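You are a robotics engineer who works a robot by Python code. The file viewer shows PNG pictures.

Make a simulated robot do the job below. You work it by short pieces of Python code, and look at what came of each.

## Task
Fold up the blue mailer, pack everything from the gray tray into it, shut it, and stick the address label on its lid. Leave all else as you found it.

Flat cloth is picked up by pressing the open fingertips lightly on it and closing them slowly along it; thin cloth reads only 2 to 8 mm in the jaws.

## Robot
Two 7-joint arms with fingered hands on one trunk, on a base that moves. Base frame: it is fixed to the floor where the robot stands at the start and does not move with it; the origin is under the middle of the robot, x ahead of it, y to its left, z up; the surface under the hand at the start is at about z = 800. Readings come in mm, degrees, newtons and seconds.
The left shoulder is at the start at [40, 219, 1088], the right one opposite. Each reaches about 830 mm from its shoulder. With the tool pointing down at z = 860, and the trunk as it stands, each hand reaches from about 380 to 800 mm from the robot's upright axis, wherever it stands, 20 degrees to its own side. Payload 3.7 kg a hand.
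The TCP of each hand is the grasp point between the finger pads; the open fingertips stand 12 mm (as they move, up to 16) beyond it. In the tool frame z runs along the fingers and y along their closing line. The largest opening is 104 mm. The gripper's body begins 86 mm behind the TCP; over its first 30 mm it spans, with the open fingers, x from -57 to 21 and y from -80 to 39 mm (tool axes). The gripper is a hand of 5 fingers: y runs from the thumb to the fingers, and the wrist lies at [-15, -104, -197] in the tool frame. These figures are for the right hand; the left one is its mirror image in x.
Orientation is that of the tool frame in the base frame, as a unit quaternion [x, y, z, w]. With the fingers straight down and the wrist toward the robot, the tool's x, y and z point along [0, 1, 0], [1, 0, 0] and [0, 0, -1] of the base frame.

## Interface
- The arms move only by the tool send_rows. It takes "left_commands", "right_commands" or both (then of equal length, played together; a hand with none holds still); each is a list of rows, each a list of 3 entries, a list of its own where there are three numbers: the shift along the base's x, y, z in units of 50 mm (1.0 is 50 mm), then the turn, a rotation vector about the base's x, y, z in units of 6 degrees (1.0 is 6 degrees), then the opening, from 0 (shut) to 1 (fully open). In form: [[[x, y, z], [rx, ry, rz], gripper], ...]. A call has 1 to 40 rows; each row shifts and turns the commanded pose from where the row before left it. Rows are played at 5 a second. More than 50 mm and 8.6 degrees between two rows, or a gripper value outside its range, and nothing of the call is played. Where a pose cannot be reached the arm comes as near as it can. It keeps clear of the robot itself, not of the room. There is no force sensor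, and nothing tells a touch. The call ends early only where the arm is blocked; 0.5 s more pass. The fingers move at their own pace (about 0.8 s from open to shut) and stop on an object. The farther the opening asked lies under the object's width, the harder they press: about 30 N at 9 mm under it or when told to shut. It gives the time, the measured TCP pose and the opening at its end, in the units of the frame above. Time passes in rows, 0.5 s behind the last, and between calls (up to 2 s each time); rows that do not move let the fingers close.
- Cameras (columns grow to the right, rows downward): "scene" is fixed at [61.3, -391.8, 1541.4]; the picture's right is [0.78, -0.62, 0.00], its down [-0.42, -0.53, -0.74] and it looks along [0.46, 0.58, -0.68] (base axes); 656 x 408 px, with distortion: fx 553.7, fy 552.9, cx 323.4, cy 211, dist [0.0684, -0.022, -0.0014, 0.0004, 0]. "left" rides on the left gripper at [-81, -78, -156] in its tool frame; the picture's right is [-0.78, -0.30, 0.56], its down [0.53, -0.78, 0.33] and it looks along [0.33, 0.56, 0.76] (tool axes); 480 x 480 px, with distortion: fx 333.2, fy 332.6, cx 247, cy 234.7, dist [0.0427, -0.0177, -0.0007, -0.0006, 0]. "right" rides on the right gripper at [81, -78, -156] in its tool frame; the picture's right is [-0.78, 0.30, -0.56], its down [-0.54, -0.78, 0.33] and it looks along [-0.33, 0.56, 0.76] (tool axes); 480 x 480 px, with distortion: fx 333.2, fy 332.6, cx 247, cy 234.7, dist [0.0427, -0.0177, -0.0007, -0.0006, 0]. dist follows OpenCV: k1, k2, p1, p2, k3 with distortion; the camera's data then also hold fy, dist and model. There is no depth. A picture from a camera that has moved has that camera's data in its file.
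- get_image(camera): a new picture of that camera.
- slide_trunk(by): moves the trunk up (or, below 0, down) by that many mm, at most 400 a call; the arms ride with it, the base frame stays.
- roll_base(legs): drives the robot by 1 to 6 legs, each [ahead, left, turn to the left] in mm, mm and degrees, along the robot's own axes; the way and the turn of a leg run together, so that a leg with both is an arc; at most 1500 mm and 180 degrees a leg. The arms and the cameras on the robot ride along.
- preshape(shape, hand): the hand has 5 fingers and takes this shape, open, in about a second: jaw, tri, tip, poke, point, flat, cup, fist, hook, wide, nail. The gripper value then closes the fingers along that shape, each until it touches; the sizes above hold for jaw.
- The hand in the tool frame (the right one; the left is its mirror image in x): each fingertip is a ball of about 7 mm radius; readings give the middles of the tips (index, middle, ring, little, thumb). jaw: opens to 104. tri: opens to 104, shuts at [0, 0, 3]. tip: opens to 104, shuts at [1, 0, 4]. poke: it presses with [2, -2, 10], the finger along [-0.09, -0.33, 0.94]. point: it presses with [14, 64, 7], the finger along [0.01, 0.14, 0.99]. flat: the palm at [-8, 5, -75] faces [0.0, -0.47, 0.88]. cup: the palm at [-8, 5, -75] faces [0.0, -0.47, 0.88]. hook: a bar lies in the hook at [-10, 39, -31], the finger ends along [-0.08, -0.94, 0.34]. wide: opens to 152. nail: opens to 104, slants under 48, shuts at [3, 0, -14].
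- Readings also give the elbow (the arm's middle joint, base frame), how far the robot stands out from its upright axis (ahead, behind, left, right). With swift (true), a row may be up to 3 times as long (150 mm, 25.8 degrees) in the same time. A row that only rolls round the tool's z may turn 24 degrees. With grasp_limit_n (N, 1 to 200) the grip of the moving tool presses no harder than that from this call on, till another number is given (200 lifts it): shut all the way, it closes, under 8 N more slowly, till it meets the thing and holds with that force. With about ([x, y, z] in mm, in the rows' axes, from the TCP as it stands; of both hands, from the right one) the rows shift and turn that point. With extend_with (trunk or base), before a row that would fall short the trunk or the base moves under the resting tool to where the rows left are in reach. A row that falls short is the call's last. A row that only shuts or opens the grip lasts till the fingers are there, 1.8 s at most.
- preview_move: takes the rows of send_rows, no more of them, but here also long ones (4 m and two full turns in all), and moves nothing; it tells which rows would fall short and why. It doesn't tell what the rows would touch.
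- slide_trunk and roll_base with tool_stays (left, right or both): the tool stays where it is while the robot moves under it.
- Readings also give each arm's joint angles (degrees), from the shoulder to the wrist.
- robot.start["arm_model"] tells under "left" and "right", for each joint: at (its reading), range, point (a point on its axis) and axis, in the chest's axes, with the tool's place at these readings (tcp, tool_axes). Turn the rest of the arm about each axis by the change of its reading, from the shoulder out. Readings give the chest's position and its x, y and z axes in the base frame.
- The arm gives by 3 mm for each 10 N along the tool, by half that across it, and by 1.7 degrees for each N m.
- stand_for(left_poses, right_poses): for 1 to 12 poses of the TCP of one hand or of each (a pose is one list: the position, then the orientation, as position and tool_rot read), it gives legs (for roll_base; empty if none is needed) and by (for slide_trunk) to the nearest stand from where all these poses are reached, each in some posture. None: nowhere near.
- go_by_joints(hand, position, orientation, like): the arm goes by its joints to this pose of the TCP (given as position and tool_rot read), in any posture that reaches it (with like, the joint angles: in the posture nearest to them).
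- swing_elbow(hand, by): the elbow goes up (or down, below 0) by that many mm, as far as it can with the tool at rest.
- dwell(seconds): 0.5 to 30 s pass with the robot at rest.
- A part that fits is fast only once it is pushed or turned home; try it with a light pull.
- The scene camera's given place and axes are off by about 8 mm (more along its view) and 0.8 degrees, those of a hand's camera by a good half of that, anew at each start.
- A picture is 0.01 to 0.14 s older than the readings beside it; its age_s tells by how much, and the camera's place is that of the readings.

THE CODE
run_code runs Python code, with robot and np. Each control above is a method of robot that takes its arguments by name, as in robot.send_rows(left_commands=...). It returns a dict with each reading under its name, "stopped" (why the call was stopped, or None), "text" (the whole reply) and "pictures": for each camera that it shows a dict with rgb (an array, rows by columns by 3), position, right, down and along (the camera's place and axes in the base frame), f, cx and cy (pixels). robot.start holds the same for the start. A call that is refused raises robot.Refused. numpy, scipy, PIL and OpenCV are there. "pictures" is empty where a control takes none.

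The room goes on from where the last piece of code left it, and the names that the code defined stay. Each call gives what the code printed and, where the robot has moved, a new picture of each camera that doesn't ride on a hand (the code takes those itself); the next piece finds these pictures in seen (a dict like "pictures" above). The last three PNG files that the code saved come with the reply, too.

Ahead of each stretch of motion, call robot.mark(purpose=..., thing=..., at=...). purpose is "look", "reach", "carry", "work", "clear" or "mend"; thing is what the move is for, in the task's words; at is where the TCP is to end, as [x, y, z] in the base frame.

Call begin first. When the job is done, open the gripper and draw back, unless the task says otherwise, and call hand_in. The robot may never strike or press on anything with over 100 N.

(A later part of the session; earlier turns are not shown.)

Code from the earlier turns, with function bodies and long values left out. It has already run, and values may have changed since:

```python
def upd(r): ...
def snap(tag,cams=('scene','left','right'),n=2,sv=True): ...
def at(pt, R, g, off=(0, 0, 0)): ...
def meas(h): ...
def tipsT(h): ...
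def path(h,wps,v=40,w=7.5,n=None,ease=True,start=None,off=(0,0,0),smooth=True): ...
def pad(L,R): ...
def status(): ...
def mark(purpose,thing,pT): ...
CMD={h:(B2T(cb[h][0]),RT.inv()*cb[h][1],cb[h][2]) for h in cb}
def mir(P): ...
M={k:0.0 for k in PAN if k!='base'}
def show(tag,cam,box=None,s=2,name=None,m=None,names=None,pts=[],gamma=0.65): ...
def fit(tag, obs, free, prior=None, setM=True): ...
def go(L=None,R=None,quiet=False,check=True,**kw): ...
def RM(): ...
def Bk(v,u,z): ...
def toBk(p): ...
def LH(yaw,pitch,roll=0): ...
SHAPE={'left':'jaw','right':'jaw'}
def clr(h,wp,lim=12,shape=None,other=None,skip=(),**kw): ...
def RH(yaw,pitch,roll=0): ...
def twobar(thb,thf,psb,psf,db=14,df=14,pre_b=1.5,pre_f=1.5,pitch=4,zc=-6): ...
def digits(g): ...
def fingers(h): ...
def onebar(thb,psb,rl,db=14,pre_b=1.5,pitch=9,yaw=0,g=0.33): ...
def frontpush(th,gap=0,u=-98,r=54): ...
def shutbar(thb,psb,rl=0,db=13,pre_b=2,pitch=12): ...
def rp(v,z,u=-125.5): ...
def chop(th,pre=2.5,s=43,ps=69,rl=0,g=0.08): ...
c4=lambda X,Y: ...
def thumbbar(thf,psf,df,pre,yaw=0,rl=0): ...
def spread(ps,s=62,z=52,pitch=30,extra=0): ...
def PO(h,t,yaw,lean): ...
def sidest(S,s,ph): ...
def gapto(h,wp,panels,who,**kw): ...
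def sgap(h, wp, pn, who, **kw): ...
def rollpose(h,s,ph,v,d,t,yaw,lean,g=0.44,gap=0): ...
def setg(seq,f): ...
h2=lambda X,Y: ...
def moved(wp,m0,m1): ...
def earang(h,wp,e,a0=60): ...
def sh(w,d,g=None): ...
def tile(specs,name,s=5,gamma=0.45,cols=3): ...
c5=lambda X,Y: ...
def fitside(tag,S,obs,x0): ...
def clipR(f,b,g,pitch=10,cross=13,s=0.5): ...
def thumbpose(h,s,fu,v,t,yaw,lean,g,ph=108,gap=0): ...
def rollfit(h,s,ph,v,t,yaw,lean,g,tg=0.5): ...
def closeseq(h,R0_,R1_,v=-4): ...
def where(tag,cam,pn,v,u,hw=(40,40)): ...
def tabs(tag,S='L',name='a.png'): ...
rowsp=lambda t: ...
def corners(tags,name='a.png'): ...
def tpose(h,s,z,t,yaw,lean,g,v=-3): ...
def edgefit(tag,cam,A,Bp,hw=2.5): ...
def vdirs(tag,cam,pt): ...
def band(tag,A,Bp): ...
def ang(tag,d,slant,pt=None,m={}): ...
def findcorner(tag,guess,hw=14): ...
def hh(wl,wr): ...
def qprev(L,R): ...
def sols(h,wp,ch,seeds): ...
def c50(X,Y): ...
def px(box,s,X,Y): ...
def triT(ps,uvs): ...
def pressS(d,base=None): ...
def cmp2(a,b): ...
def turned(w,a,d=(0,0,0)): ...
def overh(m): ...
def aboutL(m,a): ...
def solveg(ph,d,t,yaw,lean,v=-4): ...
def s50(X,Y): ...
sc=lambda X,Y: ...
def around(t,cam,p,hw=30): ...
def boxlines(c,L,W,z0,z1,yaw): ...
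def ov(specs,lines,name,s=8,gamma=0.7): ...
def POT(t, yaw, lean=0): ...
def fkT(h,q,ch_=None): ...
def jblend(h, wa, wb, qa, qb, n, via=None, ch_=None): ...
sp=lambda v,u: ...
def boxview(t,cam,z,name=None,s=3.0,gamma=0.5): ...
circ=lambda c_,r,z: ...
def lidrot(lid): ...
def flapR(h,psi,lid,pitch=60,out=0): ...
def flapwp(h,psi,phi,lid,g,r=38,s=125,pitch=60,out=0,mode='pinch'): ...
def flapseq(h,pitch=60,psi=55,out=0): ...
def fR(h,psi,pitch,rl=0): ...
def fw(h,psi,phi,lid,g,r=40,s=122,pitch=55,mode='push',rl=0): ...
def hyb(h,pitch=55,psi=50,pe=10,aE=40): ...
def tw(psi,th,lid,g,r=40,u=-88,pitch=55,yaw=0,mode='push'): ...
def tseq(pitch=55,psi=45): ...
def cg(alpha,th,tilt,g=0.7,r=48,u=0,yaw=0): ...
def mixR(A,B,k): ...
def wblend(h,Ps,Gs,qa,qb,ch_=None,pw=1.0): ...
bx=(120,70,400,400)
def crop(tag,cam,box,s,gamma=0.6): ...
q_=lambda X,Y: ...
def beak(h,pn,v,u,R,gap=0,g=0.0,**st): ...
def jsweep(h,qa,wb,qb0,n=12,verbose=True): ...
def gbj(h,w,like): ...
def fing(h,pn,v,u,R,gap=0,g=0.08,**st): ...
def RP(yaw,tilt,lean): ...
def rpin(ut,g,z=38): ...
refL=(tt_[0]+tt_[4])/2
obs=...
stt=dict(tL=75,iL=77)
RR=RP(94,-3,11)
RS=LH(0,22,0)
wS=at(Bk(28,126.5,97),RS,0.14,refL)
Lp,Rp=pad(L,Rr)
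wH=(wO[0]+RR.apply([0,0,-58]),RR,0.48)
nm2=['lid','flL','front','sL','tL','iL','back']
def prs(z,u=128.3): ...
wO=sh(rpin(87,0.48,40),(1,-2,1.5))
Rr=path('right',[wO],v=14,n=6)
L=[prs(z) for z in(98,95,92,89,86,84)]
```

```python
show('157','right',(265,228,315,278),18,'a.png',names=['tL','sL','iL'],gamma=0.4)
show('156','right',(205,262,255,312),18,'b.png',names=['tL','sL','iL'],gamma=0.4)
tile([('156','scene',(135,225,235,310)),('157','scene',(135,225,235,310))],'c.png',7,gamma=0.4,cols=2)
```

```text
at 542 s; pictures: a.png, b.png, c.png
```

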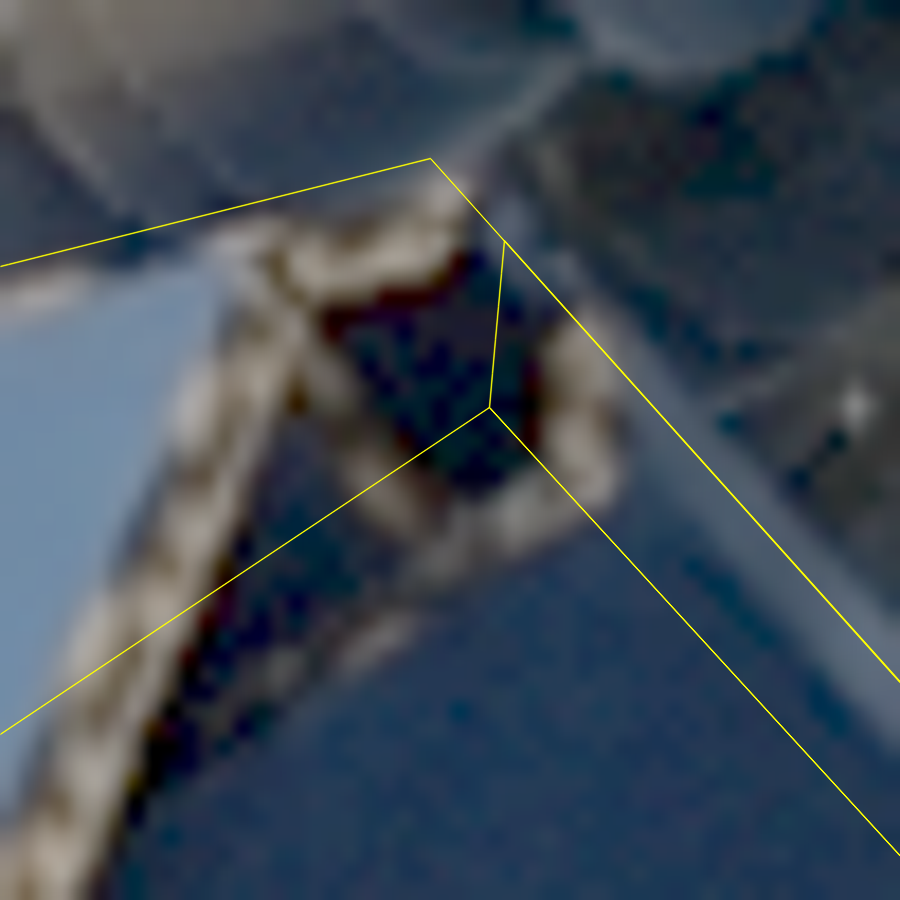

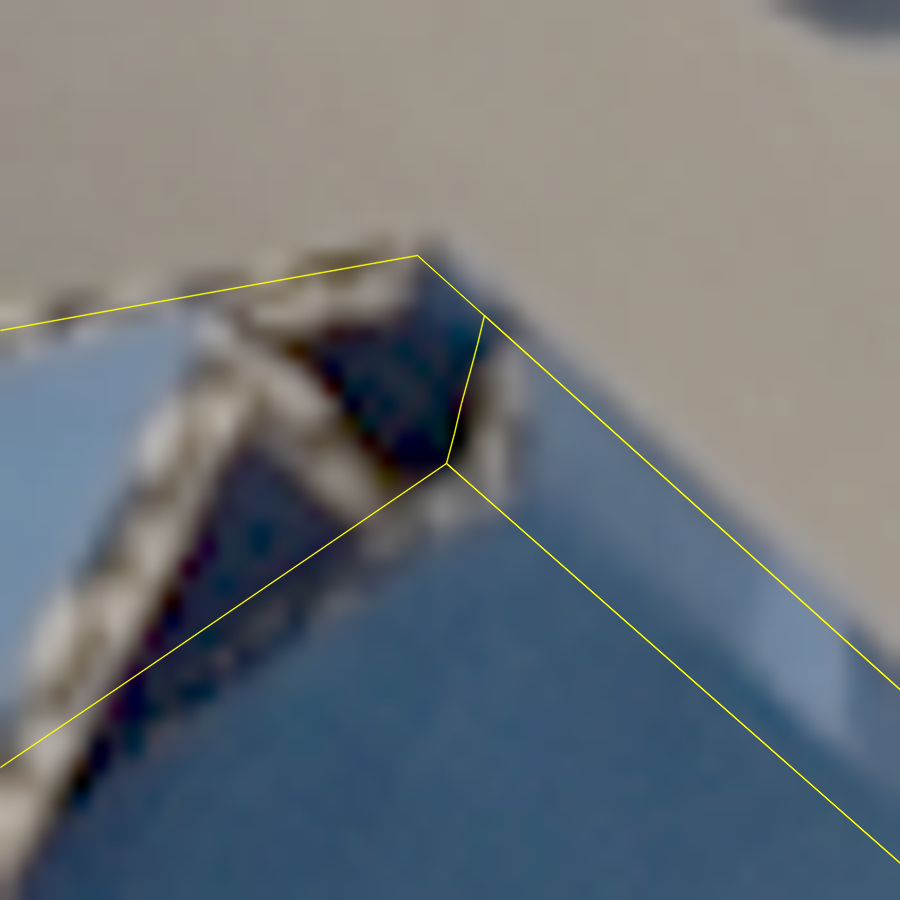

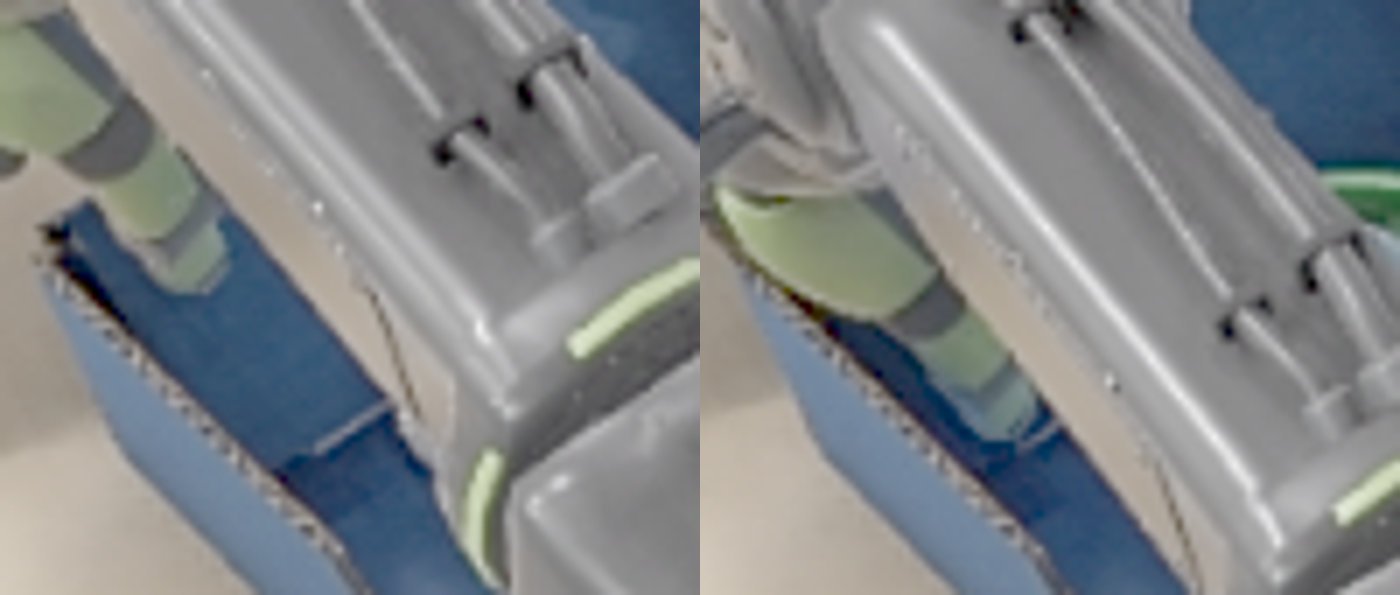

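```python
wb=CMD['right']
def rp(du,g): return sh(wb,RM().apply([0,du,0]),g)
Rr=[rp(0,0.48),rp(1,0.40),rp(2.5,0.32),rp(4.5,0.24),rp(6.5,0.16),rp(8.5,0.09),rp(9.5,0.03),rp(9.5,0.03)]
L=[prs(91),prs(94)]+[prs(94,127.5)]*6
mark('mend','left side wall of the mailer',Rr[-1][0])
go(L,Rr,grasp_limit_n=12)
snap('158',sv=False,n=3)
print(np.round([toBk(p) for p in tipsT('left')[[0,4]]],1)); print(np.round([toBk(p) for p in tipsT('right')],1))
M.update(tL=80,iL=98,sL=89)
show('158','right',(120,220,400,480),4,'a.png',names=['tL','sL','front'],gamma=0.45)
tile([('144','scene',(135,225,235,310)),('158','scene',(135,225,235,310))],'c.png',7,gamma=0.4,cols=2)
show('158','left',(150,200,400,480),3.5,'b.png',names=['tL','sL'],gamma=0.5);
```

```text
t 544.3 stopped None base [-184.6, -15.0, 11.6] chest z 1087.6
left T [ 4.  36.  93.2] dev [ 0.1  0.1 -1.8] rot [-0.1 -0.1 -0.2] w 13.4 q [49, 57, -56, 87, 132, -35, 8]
    idx [18.2 31.1 92. ] mid [  4.8  83.1 102.6] thumb [-10.9  34.9  92.1] tool [-0.2, 14.6, 3.8] [0.1, -14.7, 2.7]
right T [-86.1  42.   39.8] dev [ 0.6  1.1 -2. ] rot [-0.1 -0.1  0.3] w 22.0 q [82, -2, -88, 76, 78, -56, -14]
    idx [-91.2  58.4  34.2] mid [-73.7  57.5  37.5] thumb [-87.   29.2  39.9] tool [6.3, 16.5, 3.4] [0.7, -12.8, 0.6]
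[[ 43.2 127.2  92. ]
 [ 13.9 128.4  92.1]]
[[-68.3 144.5  34.2]
 [-50.7 145.2  37.5]
 [-36.7 145.2  43.8]
 [-22.9 149.5  58.8]
 [-61.5 115.9  39.9]]
at 545 s; pictures: scene, a.png, c.png, b.png
```

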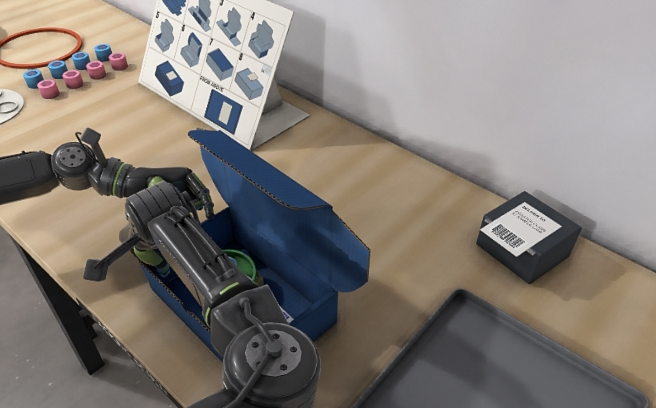

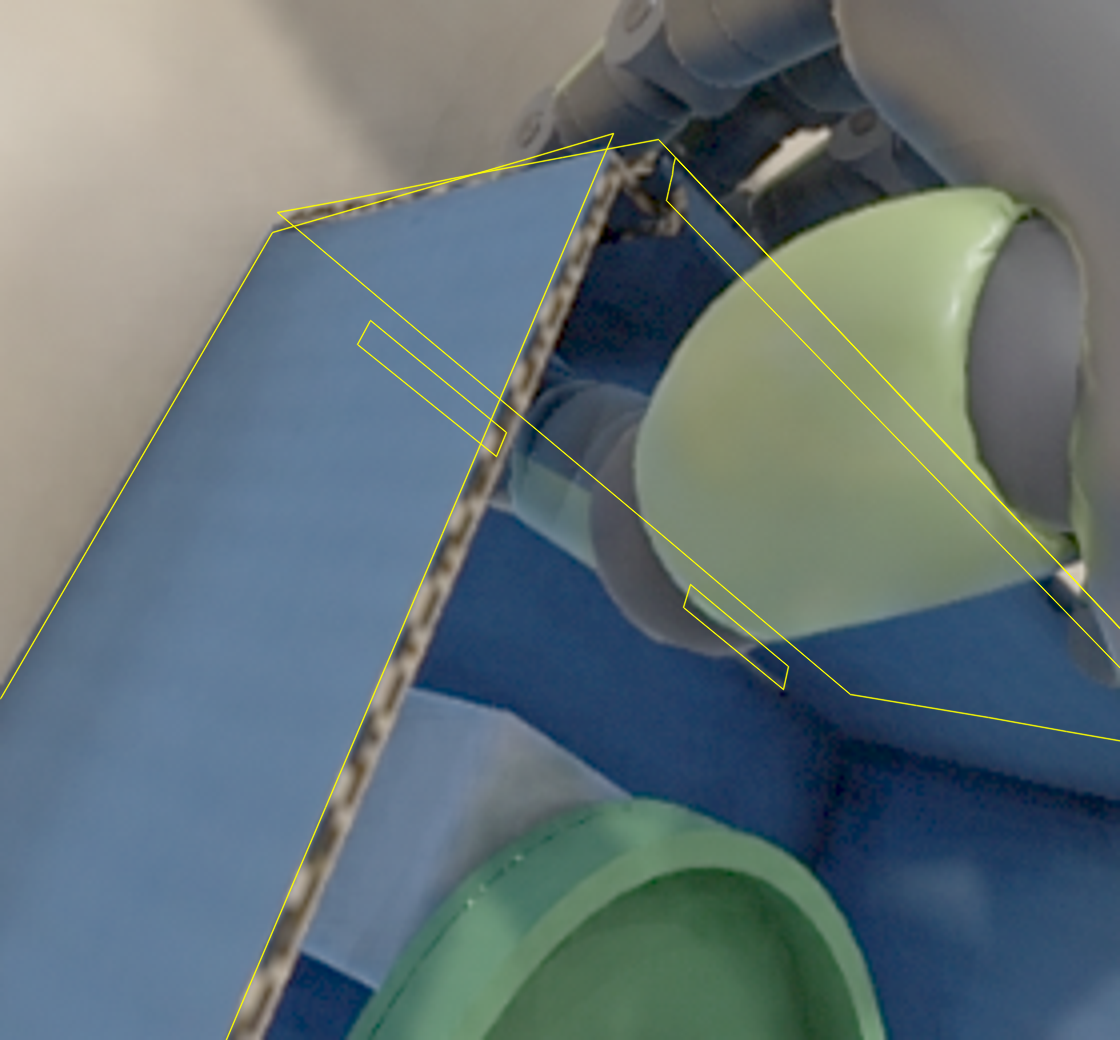

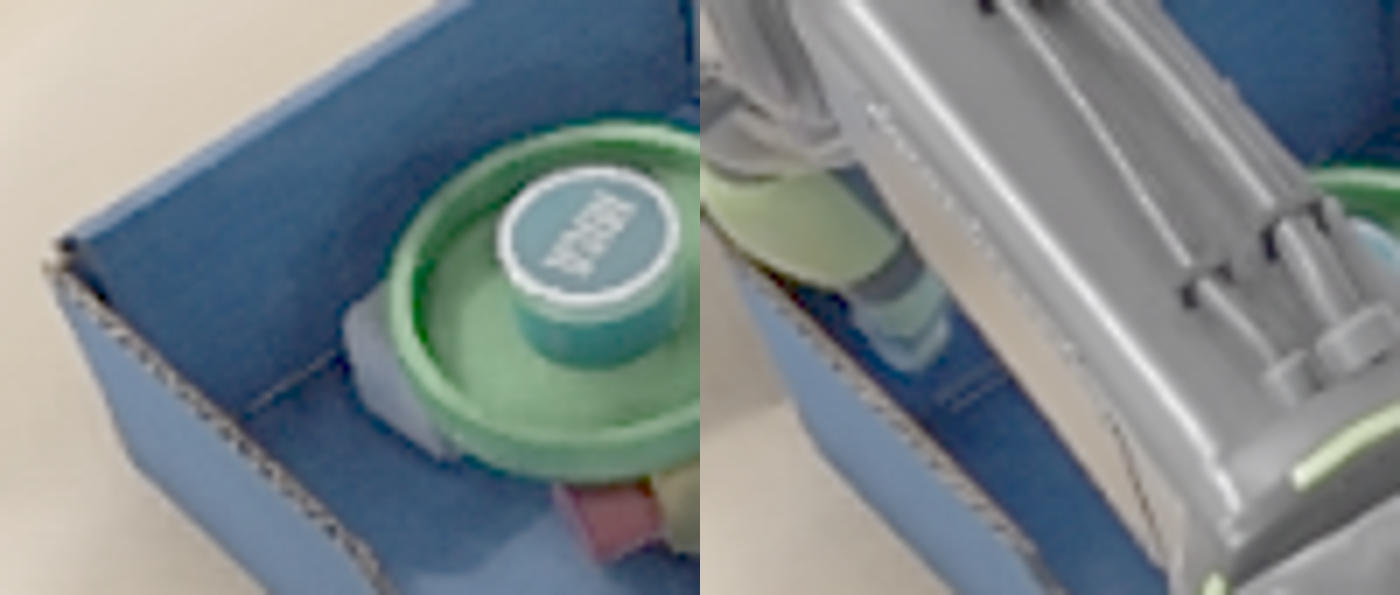

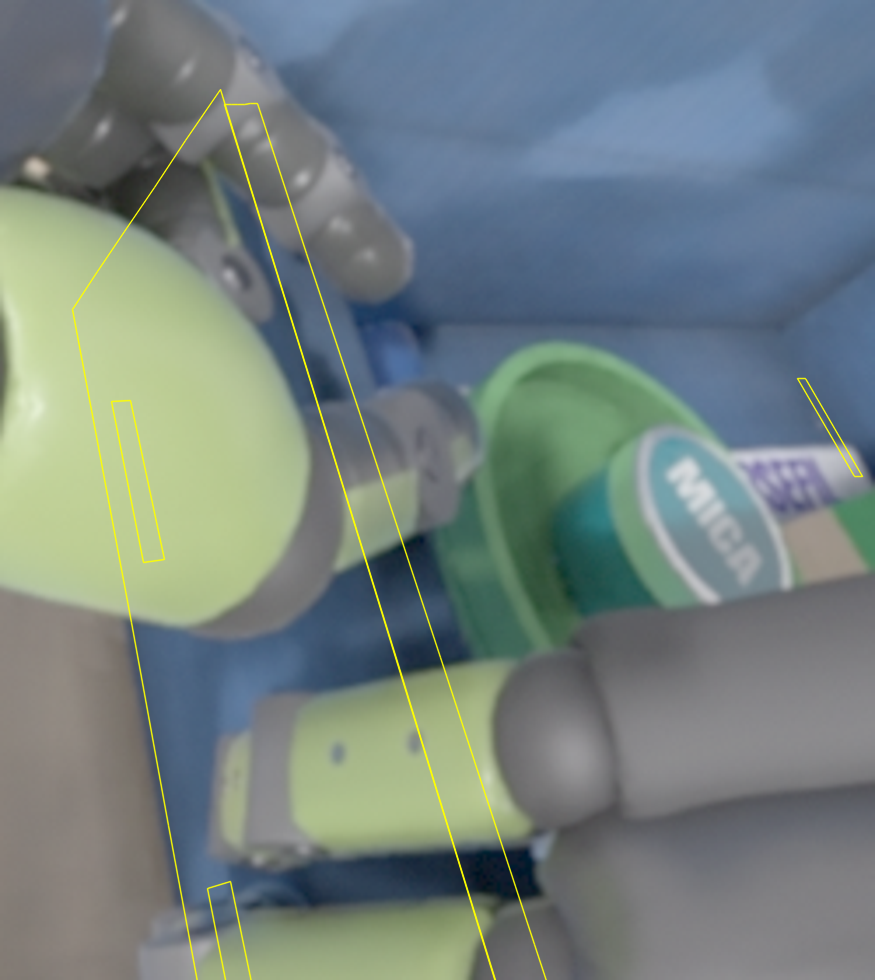

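```python
L=[prs(z,127.3) for z in(90,87,84,82.5)]
mark('mend','left side wall tabs of the mailer',L[-1][0])
go(L,None)
snap('159',sv=False,n=5)
print(np.round([toBk(p) for p in tipsT('left')[[0,4]]],1)); print(np.round([toBk(p) for p in tipsT('right')],1))
tile([(t,'scene',(155,262,195,297)) for t in('144','158','159')],'c.png',13,gamma=0.33,cols=3)
tile([(t,'right',(255,245,305,295)) for t in('158','159')],'a.png',14,gamma=0.4,cols=2)
```

```text
t 545.9 stopped None base [-184.6, -15.0, 11.6] chest z 1088.1
left T [ 5.7 36.  89.5] dev [1.8 0.3 6. ] rot [-0.6 -0.4 -0.2] w 17.3 q [48, 57, -55, 86, 133, -35, 6]
    idx [18.4 30.7 88.8] mid [ 5.5 83.  99.4] thumb [-9.9 35.2 90.9] tool [-0.7, 13.1, 4.1] [-2.3, -15.5, 1.6]
right T [-86.8  41.5  40.2] dev [-0.1  0.5 -1.6] rot [ 0.  -0.1  0.3] w 7.1 q [82, -2, -88, 76, 78, -56, -14]
    idx [-92.2  52.2  34.8] mid [-74.6  51.   37.5] thumb [-86.6  32.8  38.9] tool [6.5, 10.9, 3.5] [0.0, -8.6, 1.9]
[[ 43.4 126.9  88.8]
 [ 14.8 128.8  90.9]]
[[-68.7 138.3  34.8]
 [-51.1 138.7  37.5]
 [-35.  138.9  45. ]
 [-23.2 138.9  59.9]
 [-61.4 119.4  38.9]]
at 546 s; pictures: scene, c.png, a.png
```

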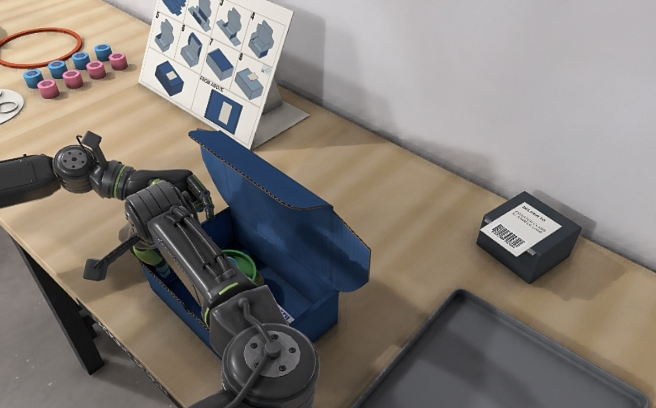

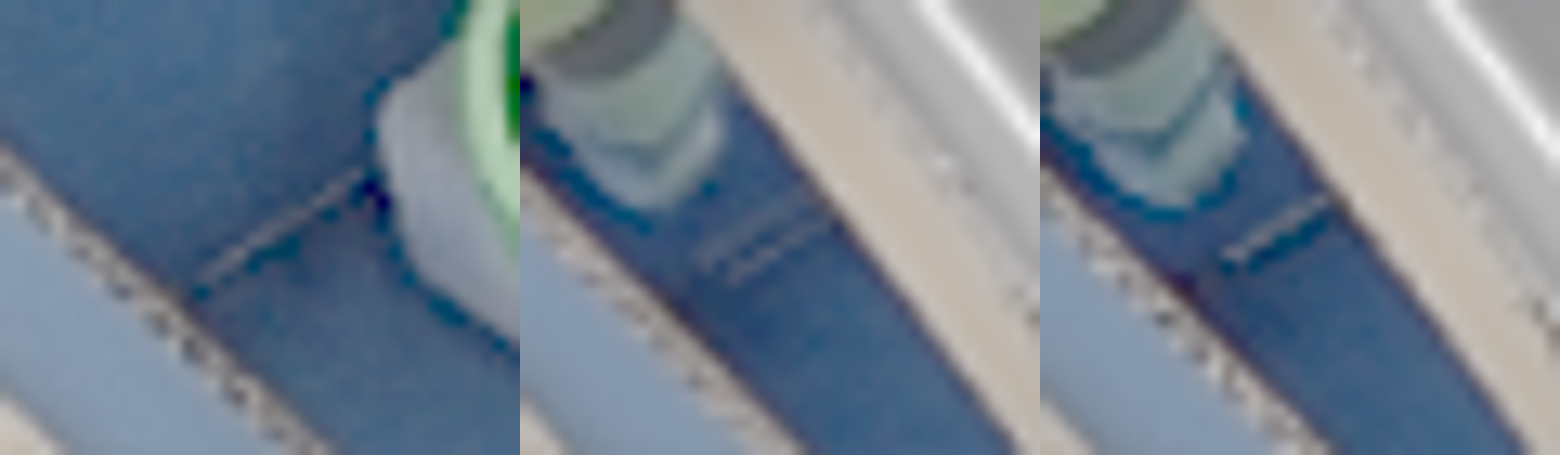

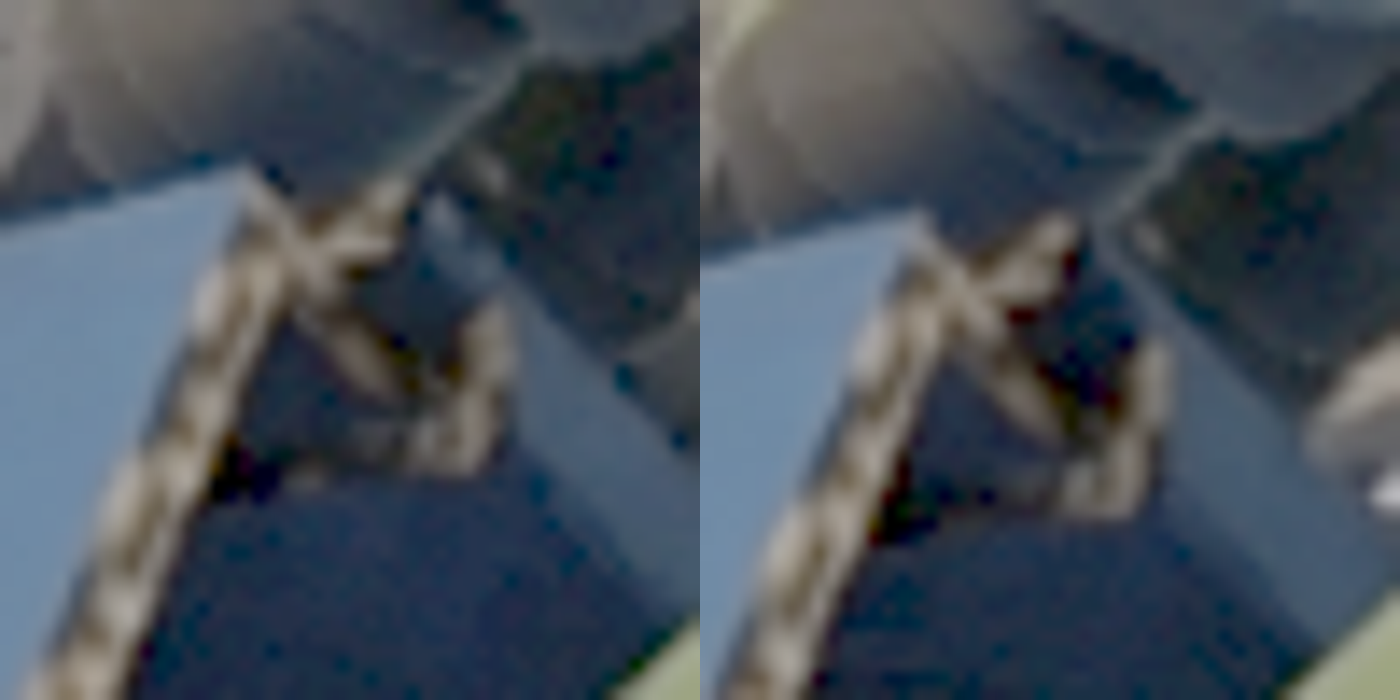

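```python
Rr=[rp(9,0.09),rp(8.5,0.13),rp(8,0.18),rp(8,0.26)]
mark('mend','left side wall tabs of the mailer',Rr[-1][0])
go(None,Rr)
snap('160',sv=False,n=5)
print(np.round([toBk(p) for p in tipsT('left')[[0,4]]],1)); print(np.round([toBk(p) for p in tipsT('right')],1))
tile([(t,'scene',(155,262,195,297)) for t in('144','159','160')],'c.png',13,gamma=0.33,cols=3)
tile([(t,'right',(215,235,345,385)) for t in('159','160')],'a.png',6,gamma=0.35,cols=2)
```

```text
t 547.7 stopped None base [-184.6, -15.0, 11.6] chest z 1088.0
left T [ 5.3 35.9 87.9] dev [1.4 0.2 4.4] rot [-0.5 -0.3  0. ] w 10.4 q [48, 57, -55, 86, 133, -35, 6]
    idx [12.1 32.9 89.5] mid [ 5.5 84.2 98.8] thumb [-5.  34.1 89.9] tool [-2.3, 7.0, 1.7] [-2.9, -10.1, 1.8]
right T [-87.6  41.   40.5] dev [-0.7  1.6 -1.3] rot [-0.2 -0.2  0.3] w 26.0 q [82, -2, -88, 76, 78, -56, -14]
    idx [-92.   60.5  34.2] mid [-75.2  60.2  36.7] thumb [-87.8  20.1  38.8] tool [5.8, 19.7, 3.9] [0.3, -20.8, 3.1]
[[ 36.9 128.5  89.5]
 [ 19.8 128.2  89.9]]
[[-69.3 146.5  34.2]
 [-52.5 147.8  36.7]
 [-37.6 150.9  44.4]
 [-24.5 154.1  59.2]
 [-61.5 106.7  38.8]]
at 548 s; pictures: scene, c.png, a.png
```

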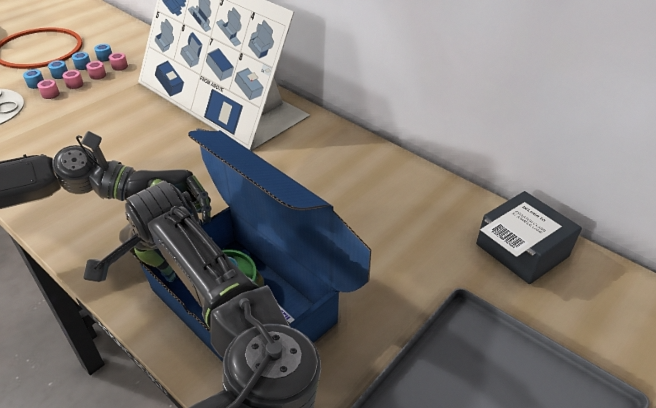

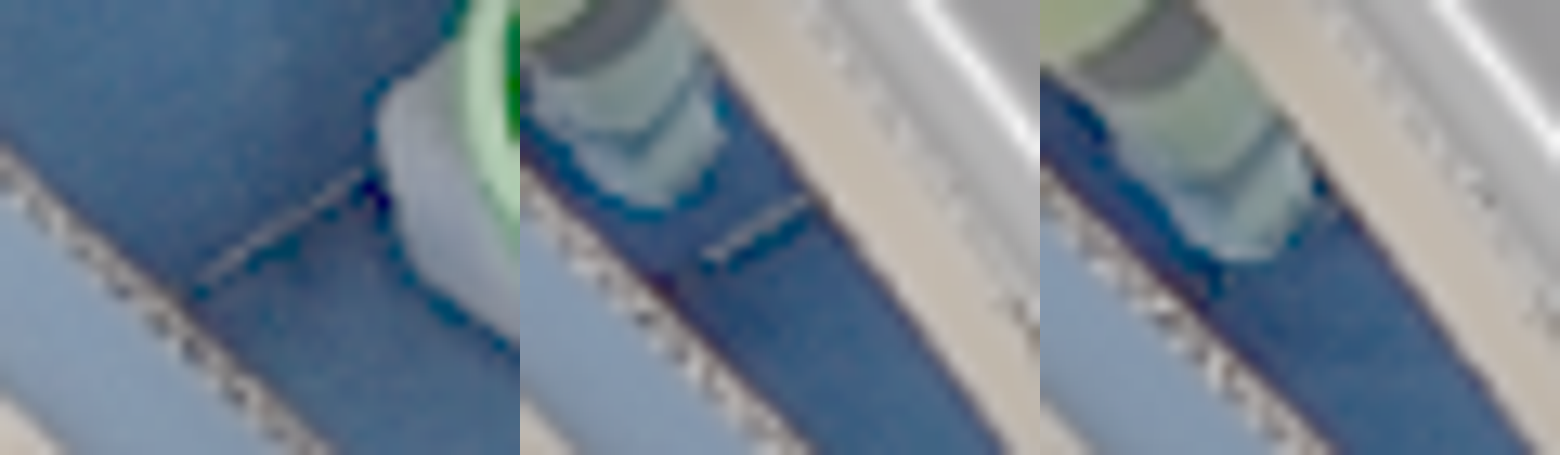

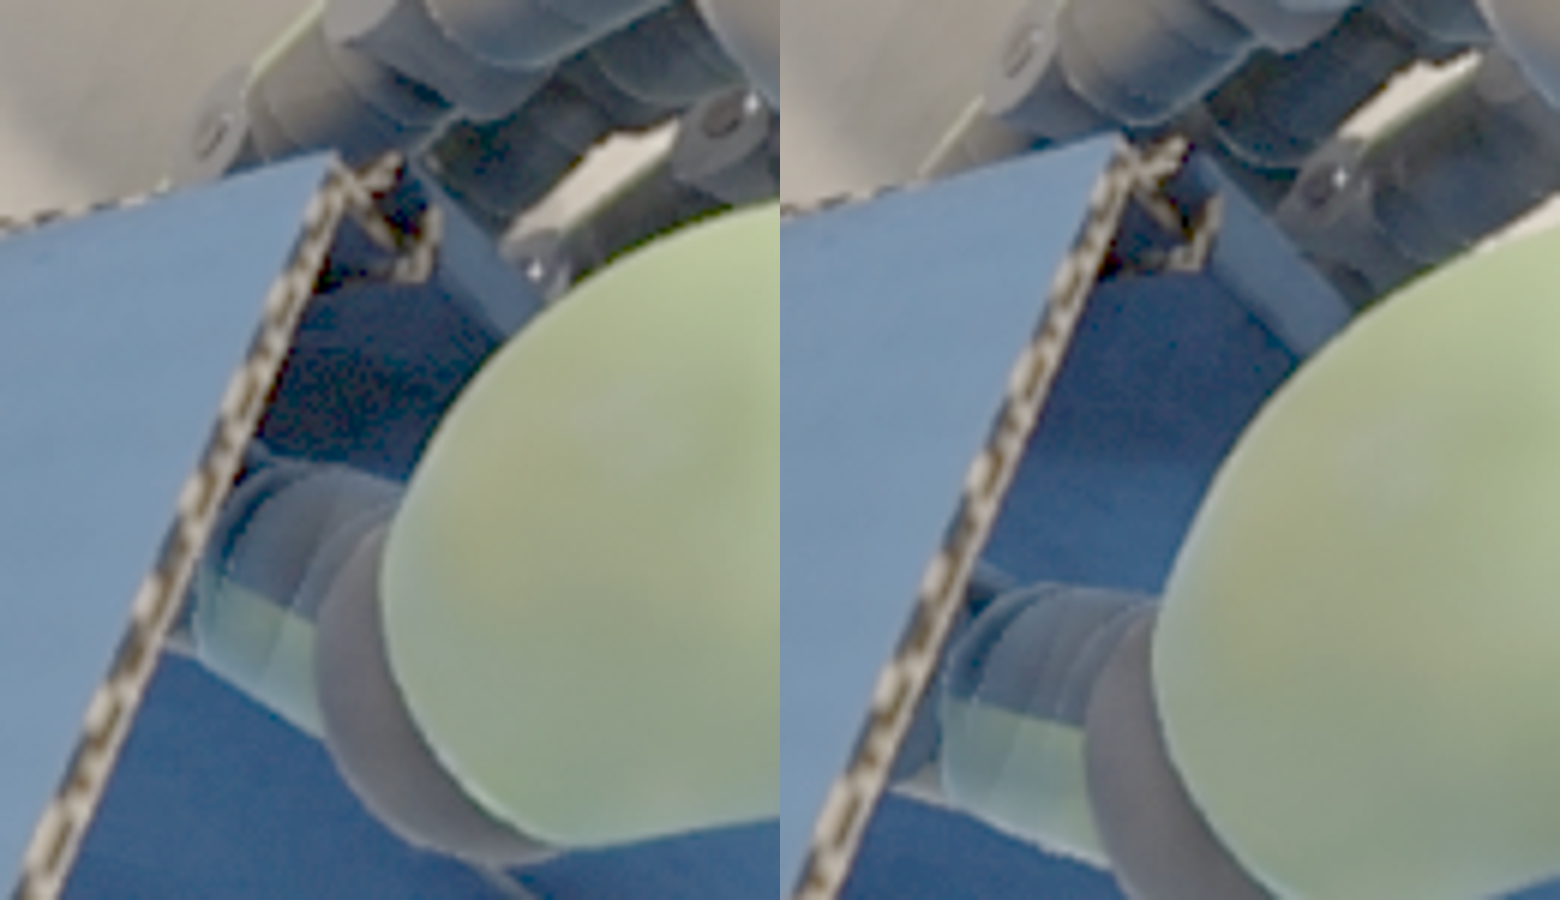

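```python
L=[prs(80.5,127.3),prs(79.5,127.3)]
go(L,None,quiet=True); print('press dev',np.round(meas('left')[0]-CMD['left'][0],1),np.round([toBk(p) for p in tipsT('left')[[0,4]]],1))
snap('161a',sv=False,n=3)
L=[prs(z,127.3) for z in(84,88,91,95)]+[sh(prs(102,130),(0,0,0),0.25)]
mark('clear','left side wall of the mailer',L[-1][0])
go(L,None)
snap('161',sv=False,n=5)
tile([(t,'right',(215,235,345,385)) for t in('161a','161')],'a.png',6,gamma=0.35,cols=2)
tile([(t,'right',(255,245,305,295)) for t in('160','161a','161')],'b.png',10,gamma=0.4,cols=3)
tile([(t,'scene',(135,225,235,310)) for t in('160','161')],'c.png',7,gamma=0.4,cols=2)
```

```text
press dev [ 1.5 -0.   6.9] [[ 36.9 128.3  89. ]
 [ 19.8 128.   89.3]]
t 549.9 stopped None base [-184.6, -15.0, 11.6] chest z 1088.4
left T [  5.   38.7 102.7] dev [ 0.8  0.2 -0.3] rot [-0.  -0.1  0. ] w 23.8 q [51, 58, -57, 88, 133, -35, 8]
    idx [ 23.6  34.1 100.7] mid [  6.9  85.2 112.4] thumb [-16.   38.  101.7] tool [0.8, 18.9, 3.4] [-0.1, -20.8, 2.7]
right T [-87.1  41.1  40.4] dev [-0.3  1.7 -1.4] rot [-0.2 -0.2  0.3] w 26.1 q [82, -2, -88, 77, 78, -56, -14]
    idx [-91.6  60.6  34.1] mid [-74.7  60.3  36.6] thumb [-87.4  20.2  38.7] tool [5.8, 19.7, 3.9] [0.3, -20.8, 3.1]
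at 550 s; pictures: scene, a.png, b.png, c.png
```

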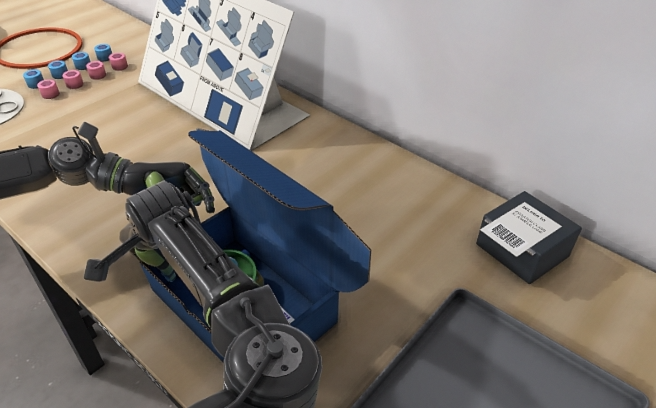

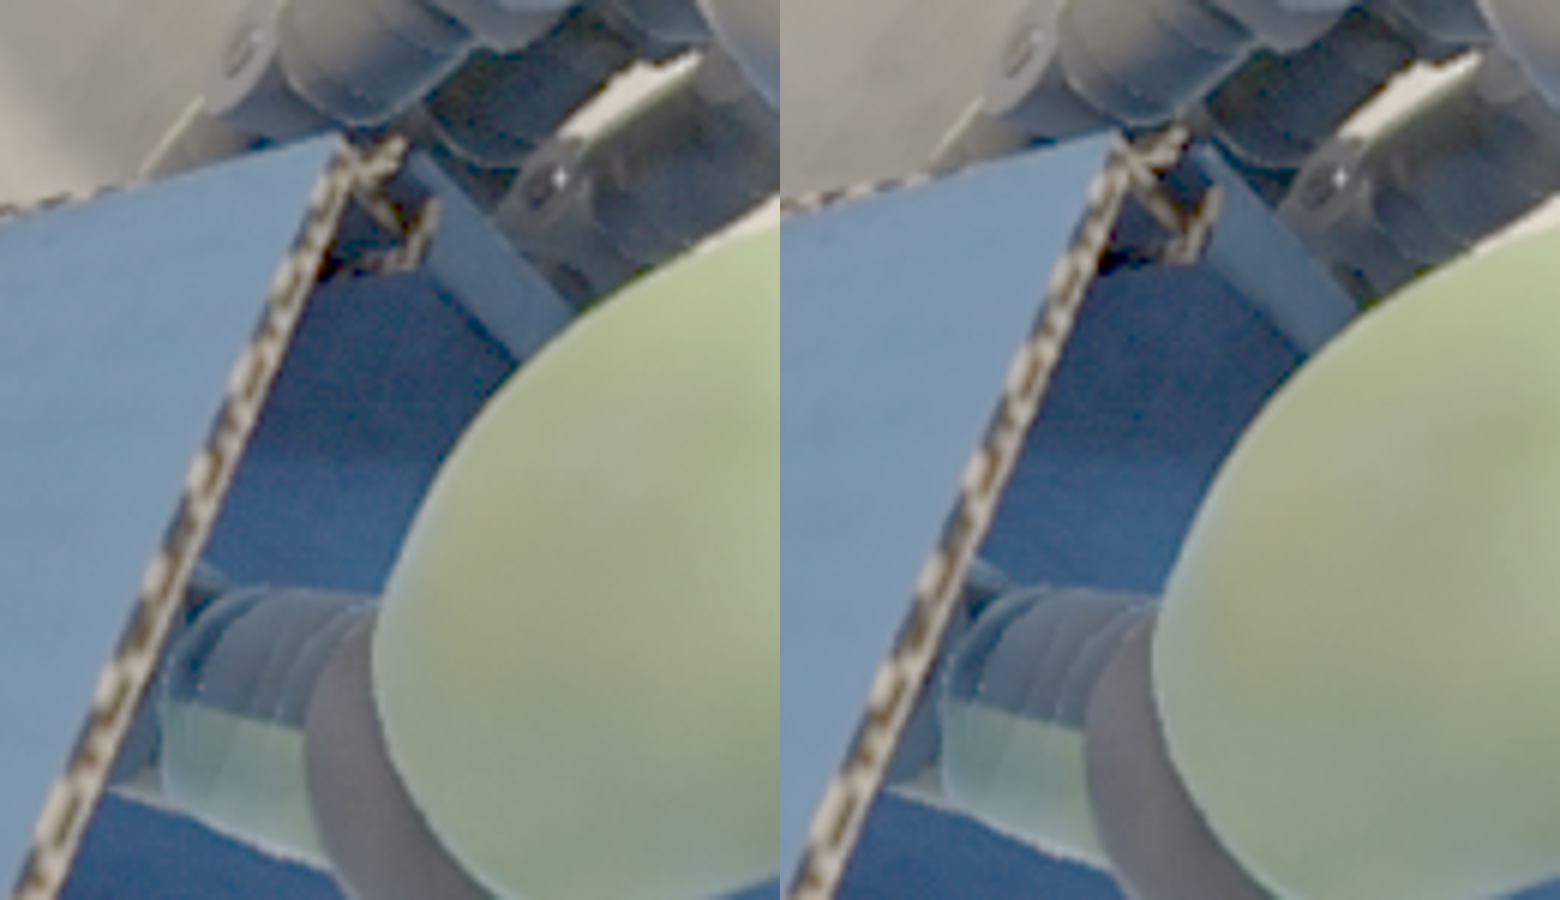

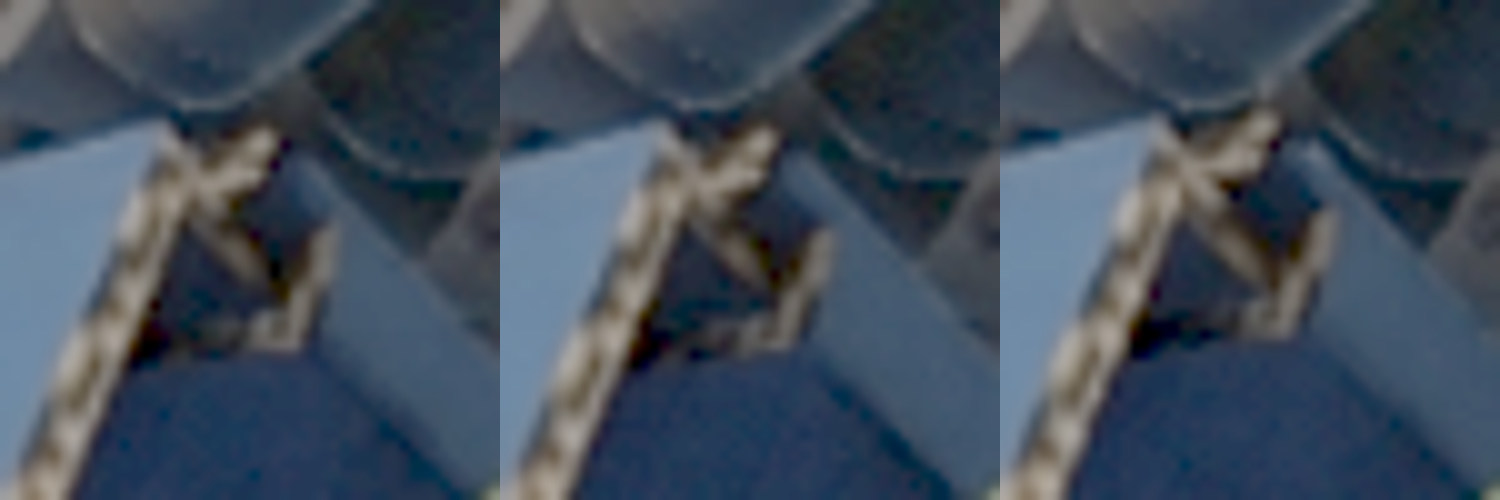

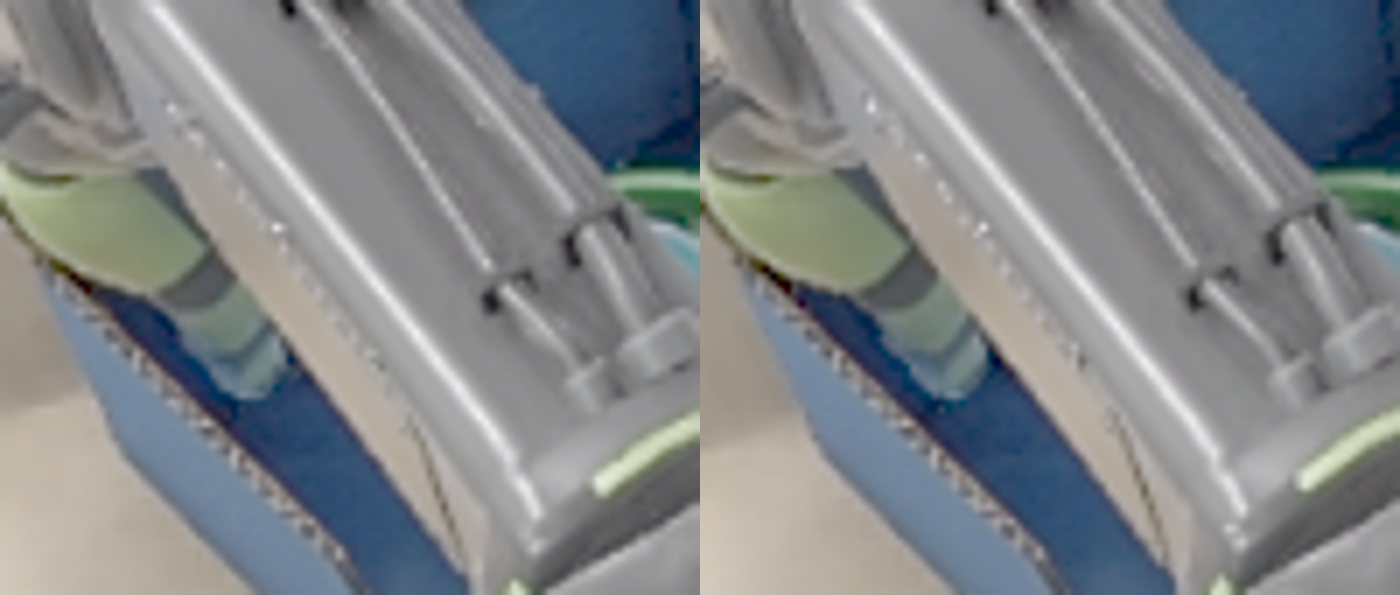

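```python
M.update(tL=83,iL=97,sL=90)
RF=RH(0,50,0); LF=LH(0,50,0)
w0=CMD['right']
Rr=path('right',[sh(w0,RR.apply([0,0,-30]),0.32),sh(w0,RR.apply([0,0,-68]),0.36),(Bk(-70,40,160),mixR(RR,RF,0.35),0.4),(Bk(-35,-130,205),mixR(RR,RF,0.8),0.4),(Bk(35,-222,242),RF,0.42)],v=36,w=7.8)
L=path('left',[(Bk(22,175,125),mixR(RS,LF,0.2),0.4),(Bk(15,222,215),mixR(RS,LF,0.85),0.7),(Bk(25,228,242),LF,0.8)],v=25,w=6)
print(len(L),len(Rr))
Lp,Rp=pad(L,Rr)
for a,c in zip(Lp,Rp):
    s1=clr('left',a,12,other=c); s2=clr('right',c,12,other=a)
    if s1 or s2: print(np.round(toBk(a[0])),np.round(toBk(c[0])),s1,'|',s2)
SHAPE['left']='jaw'; print('open jaw',clr('left',(L[-1][0],L[-1][1],1.0),40)); SHAPE['left']='tip'
print(qprev(Lp,Rp))
```

```text
9 18
[ 27. 144. 107.] [-65. 127.  57.] HAND:th4-lit3 13 | sL:idx6 8, HAND:lit3-th4 13
[ 24. 162. 116.] [-72. 129.  88.] HAND:th5-lit5 16 | HAND:lit5-th5 16
[ 21. 179. 129.] [-76. 129. 114.] HAND:th6-lit6 21 | HAND:lit6-th6 21
[ 19. 193. 147.] [-76. 119. 129.] HAND:th6-lit6 38 | HAND:lit6-th6 38
open jaw flL:idx6 34
ok
at 550 s; pictures: scene
```

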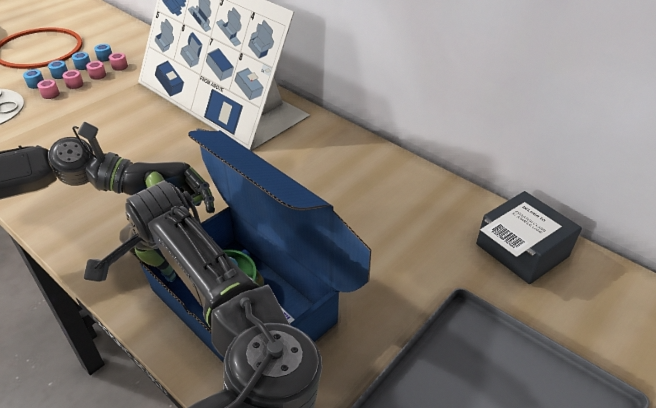

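```python
L=path('left',[(Bk(26,178,125),mixR(RS,LF,0.2),0.25),(Bk(18,224,215),mixR(RS,LF,0.85),0.55),(Bk(25,228,242),LF,0.8)],v=25,w=6,n=14)
mark('reach','side flaps of the mailer lid',Rr[-1][0])
go(L,Rr,quiet=True)
upd(robot.preshape(shape='jaw',hand='left')); SHAPE['left']='jaw'; CMD['left']=(CMD['left'][0],CMD['left'][1],1.0)
status()
snap('162',sv=False,n=3)
nm=['lid','tuck','flL','flR','front','sL','sR','tL','tR','iL']
show('162','scene',bx,3,'a.png',names=nm)
show('162','left',None,2,'b.png',names=nm,gamma=0.5)
show('162','right',None,2,'c.png',names=nm,gamma=0.5);
```

```text
t 555.5 stopped None base [-184.6, -15.0, 11.6] chest z 1095.7
left T [  9.8 131.2 243.2] dev [ 0.5 -1.9  1.2] rot [ 0.1  0.  -0.1] w 96.6 q [82, 64, -61, 85, 107, -64, 27]
    idx [ 66.9 119.3 244.3] mid [ 67.1 131.9 232.1] thumb [-50.3 134.9 243.2] tool [-5.8, 58.0, 3.3] [-1.4, -60.2, 1.3]
right T [ -20.6 -316.   242.8] dev [1.  0.  0.8] rot [-0.  -0.   0.1] w 42.8 q [81, 60, -61, 108, 81, -60, 67]
    idx [   8.7 -311.6  243.4] mid [   6.7 -323.8  232.6] thumb [ -50.  -311.2  241. ] tool [5.7, 28.8, 4.0] [0.5, -29.7, 2.7]
at 557 s; pictures: scene, a.png, b.png, c.png
```

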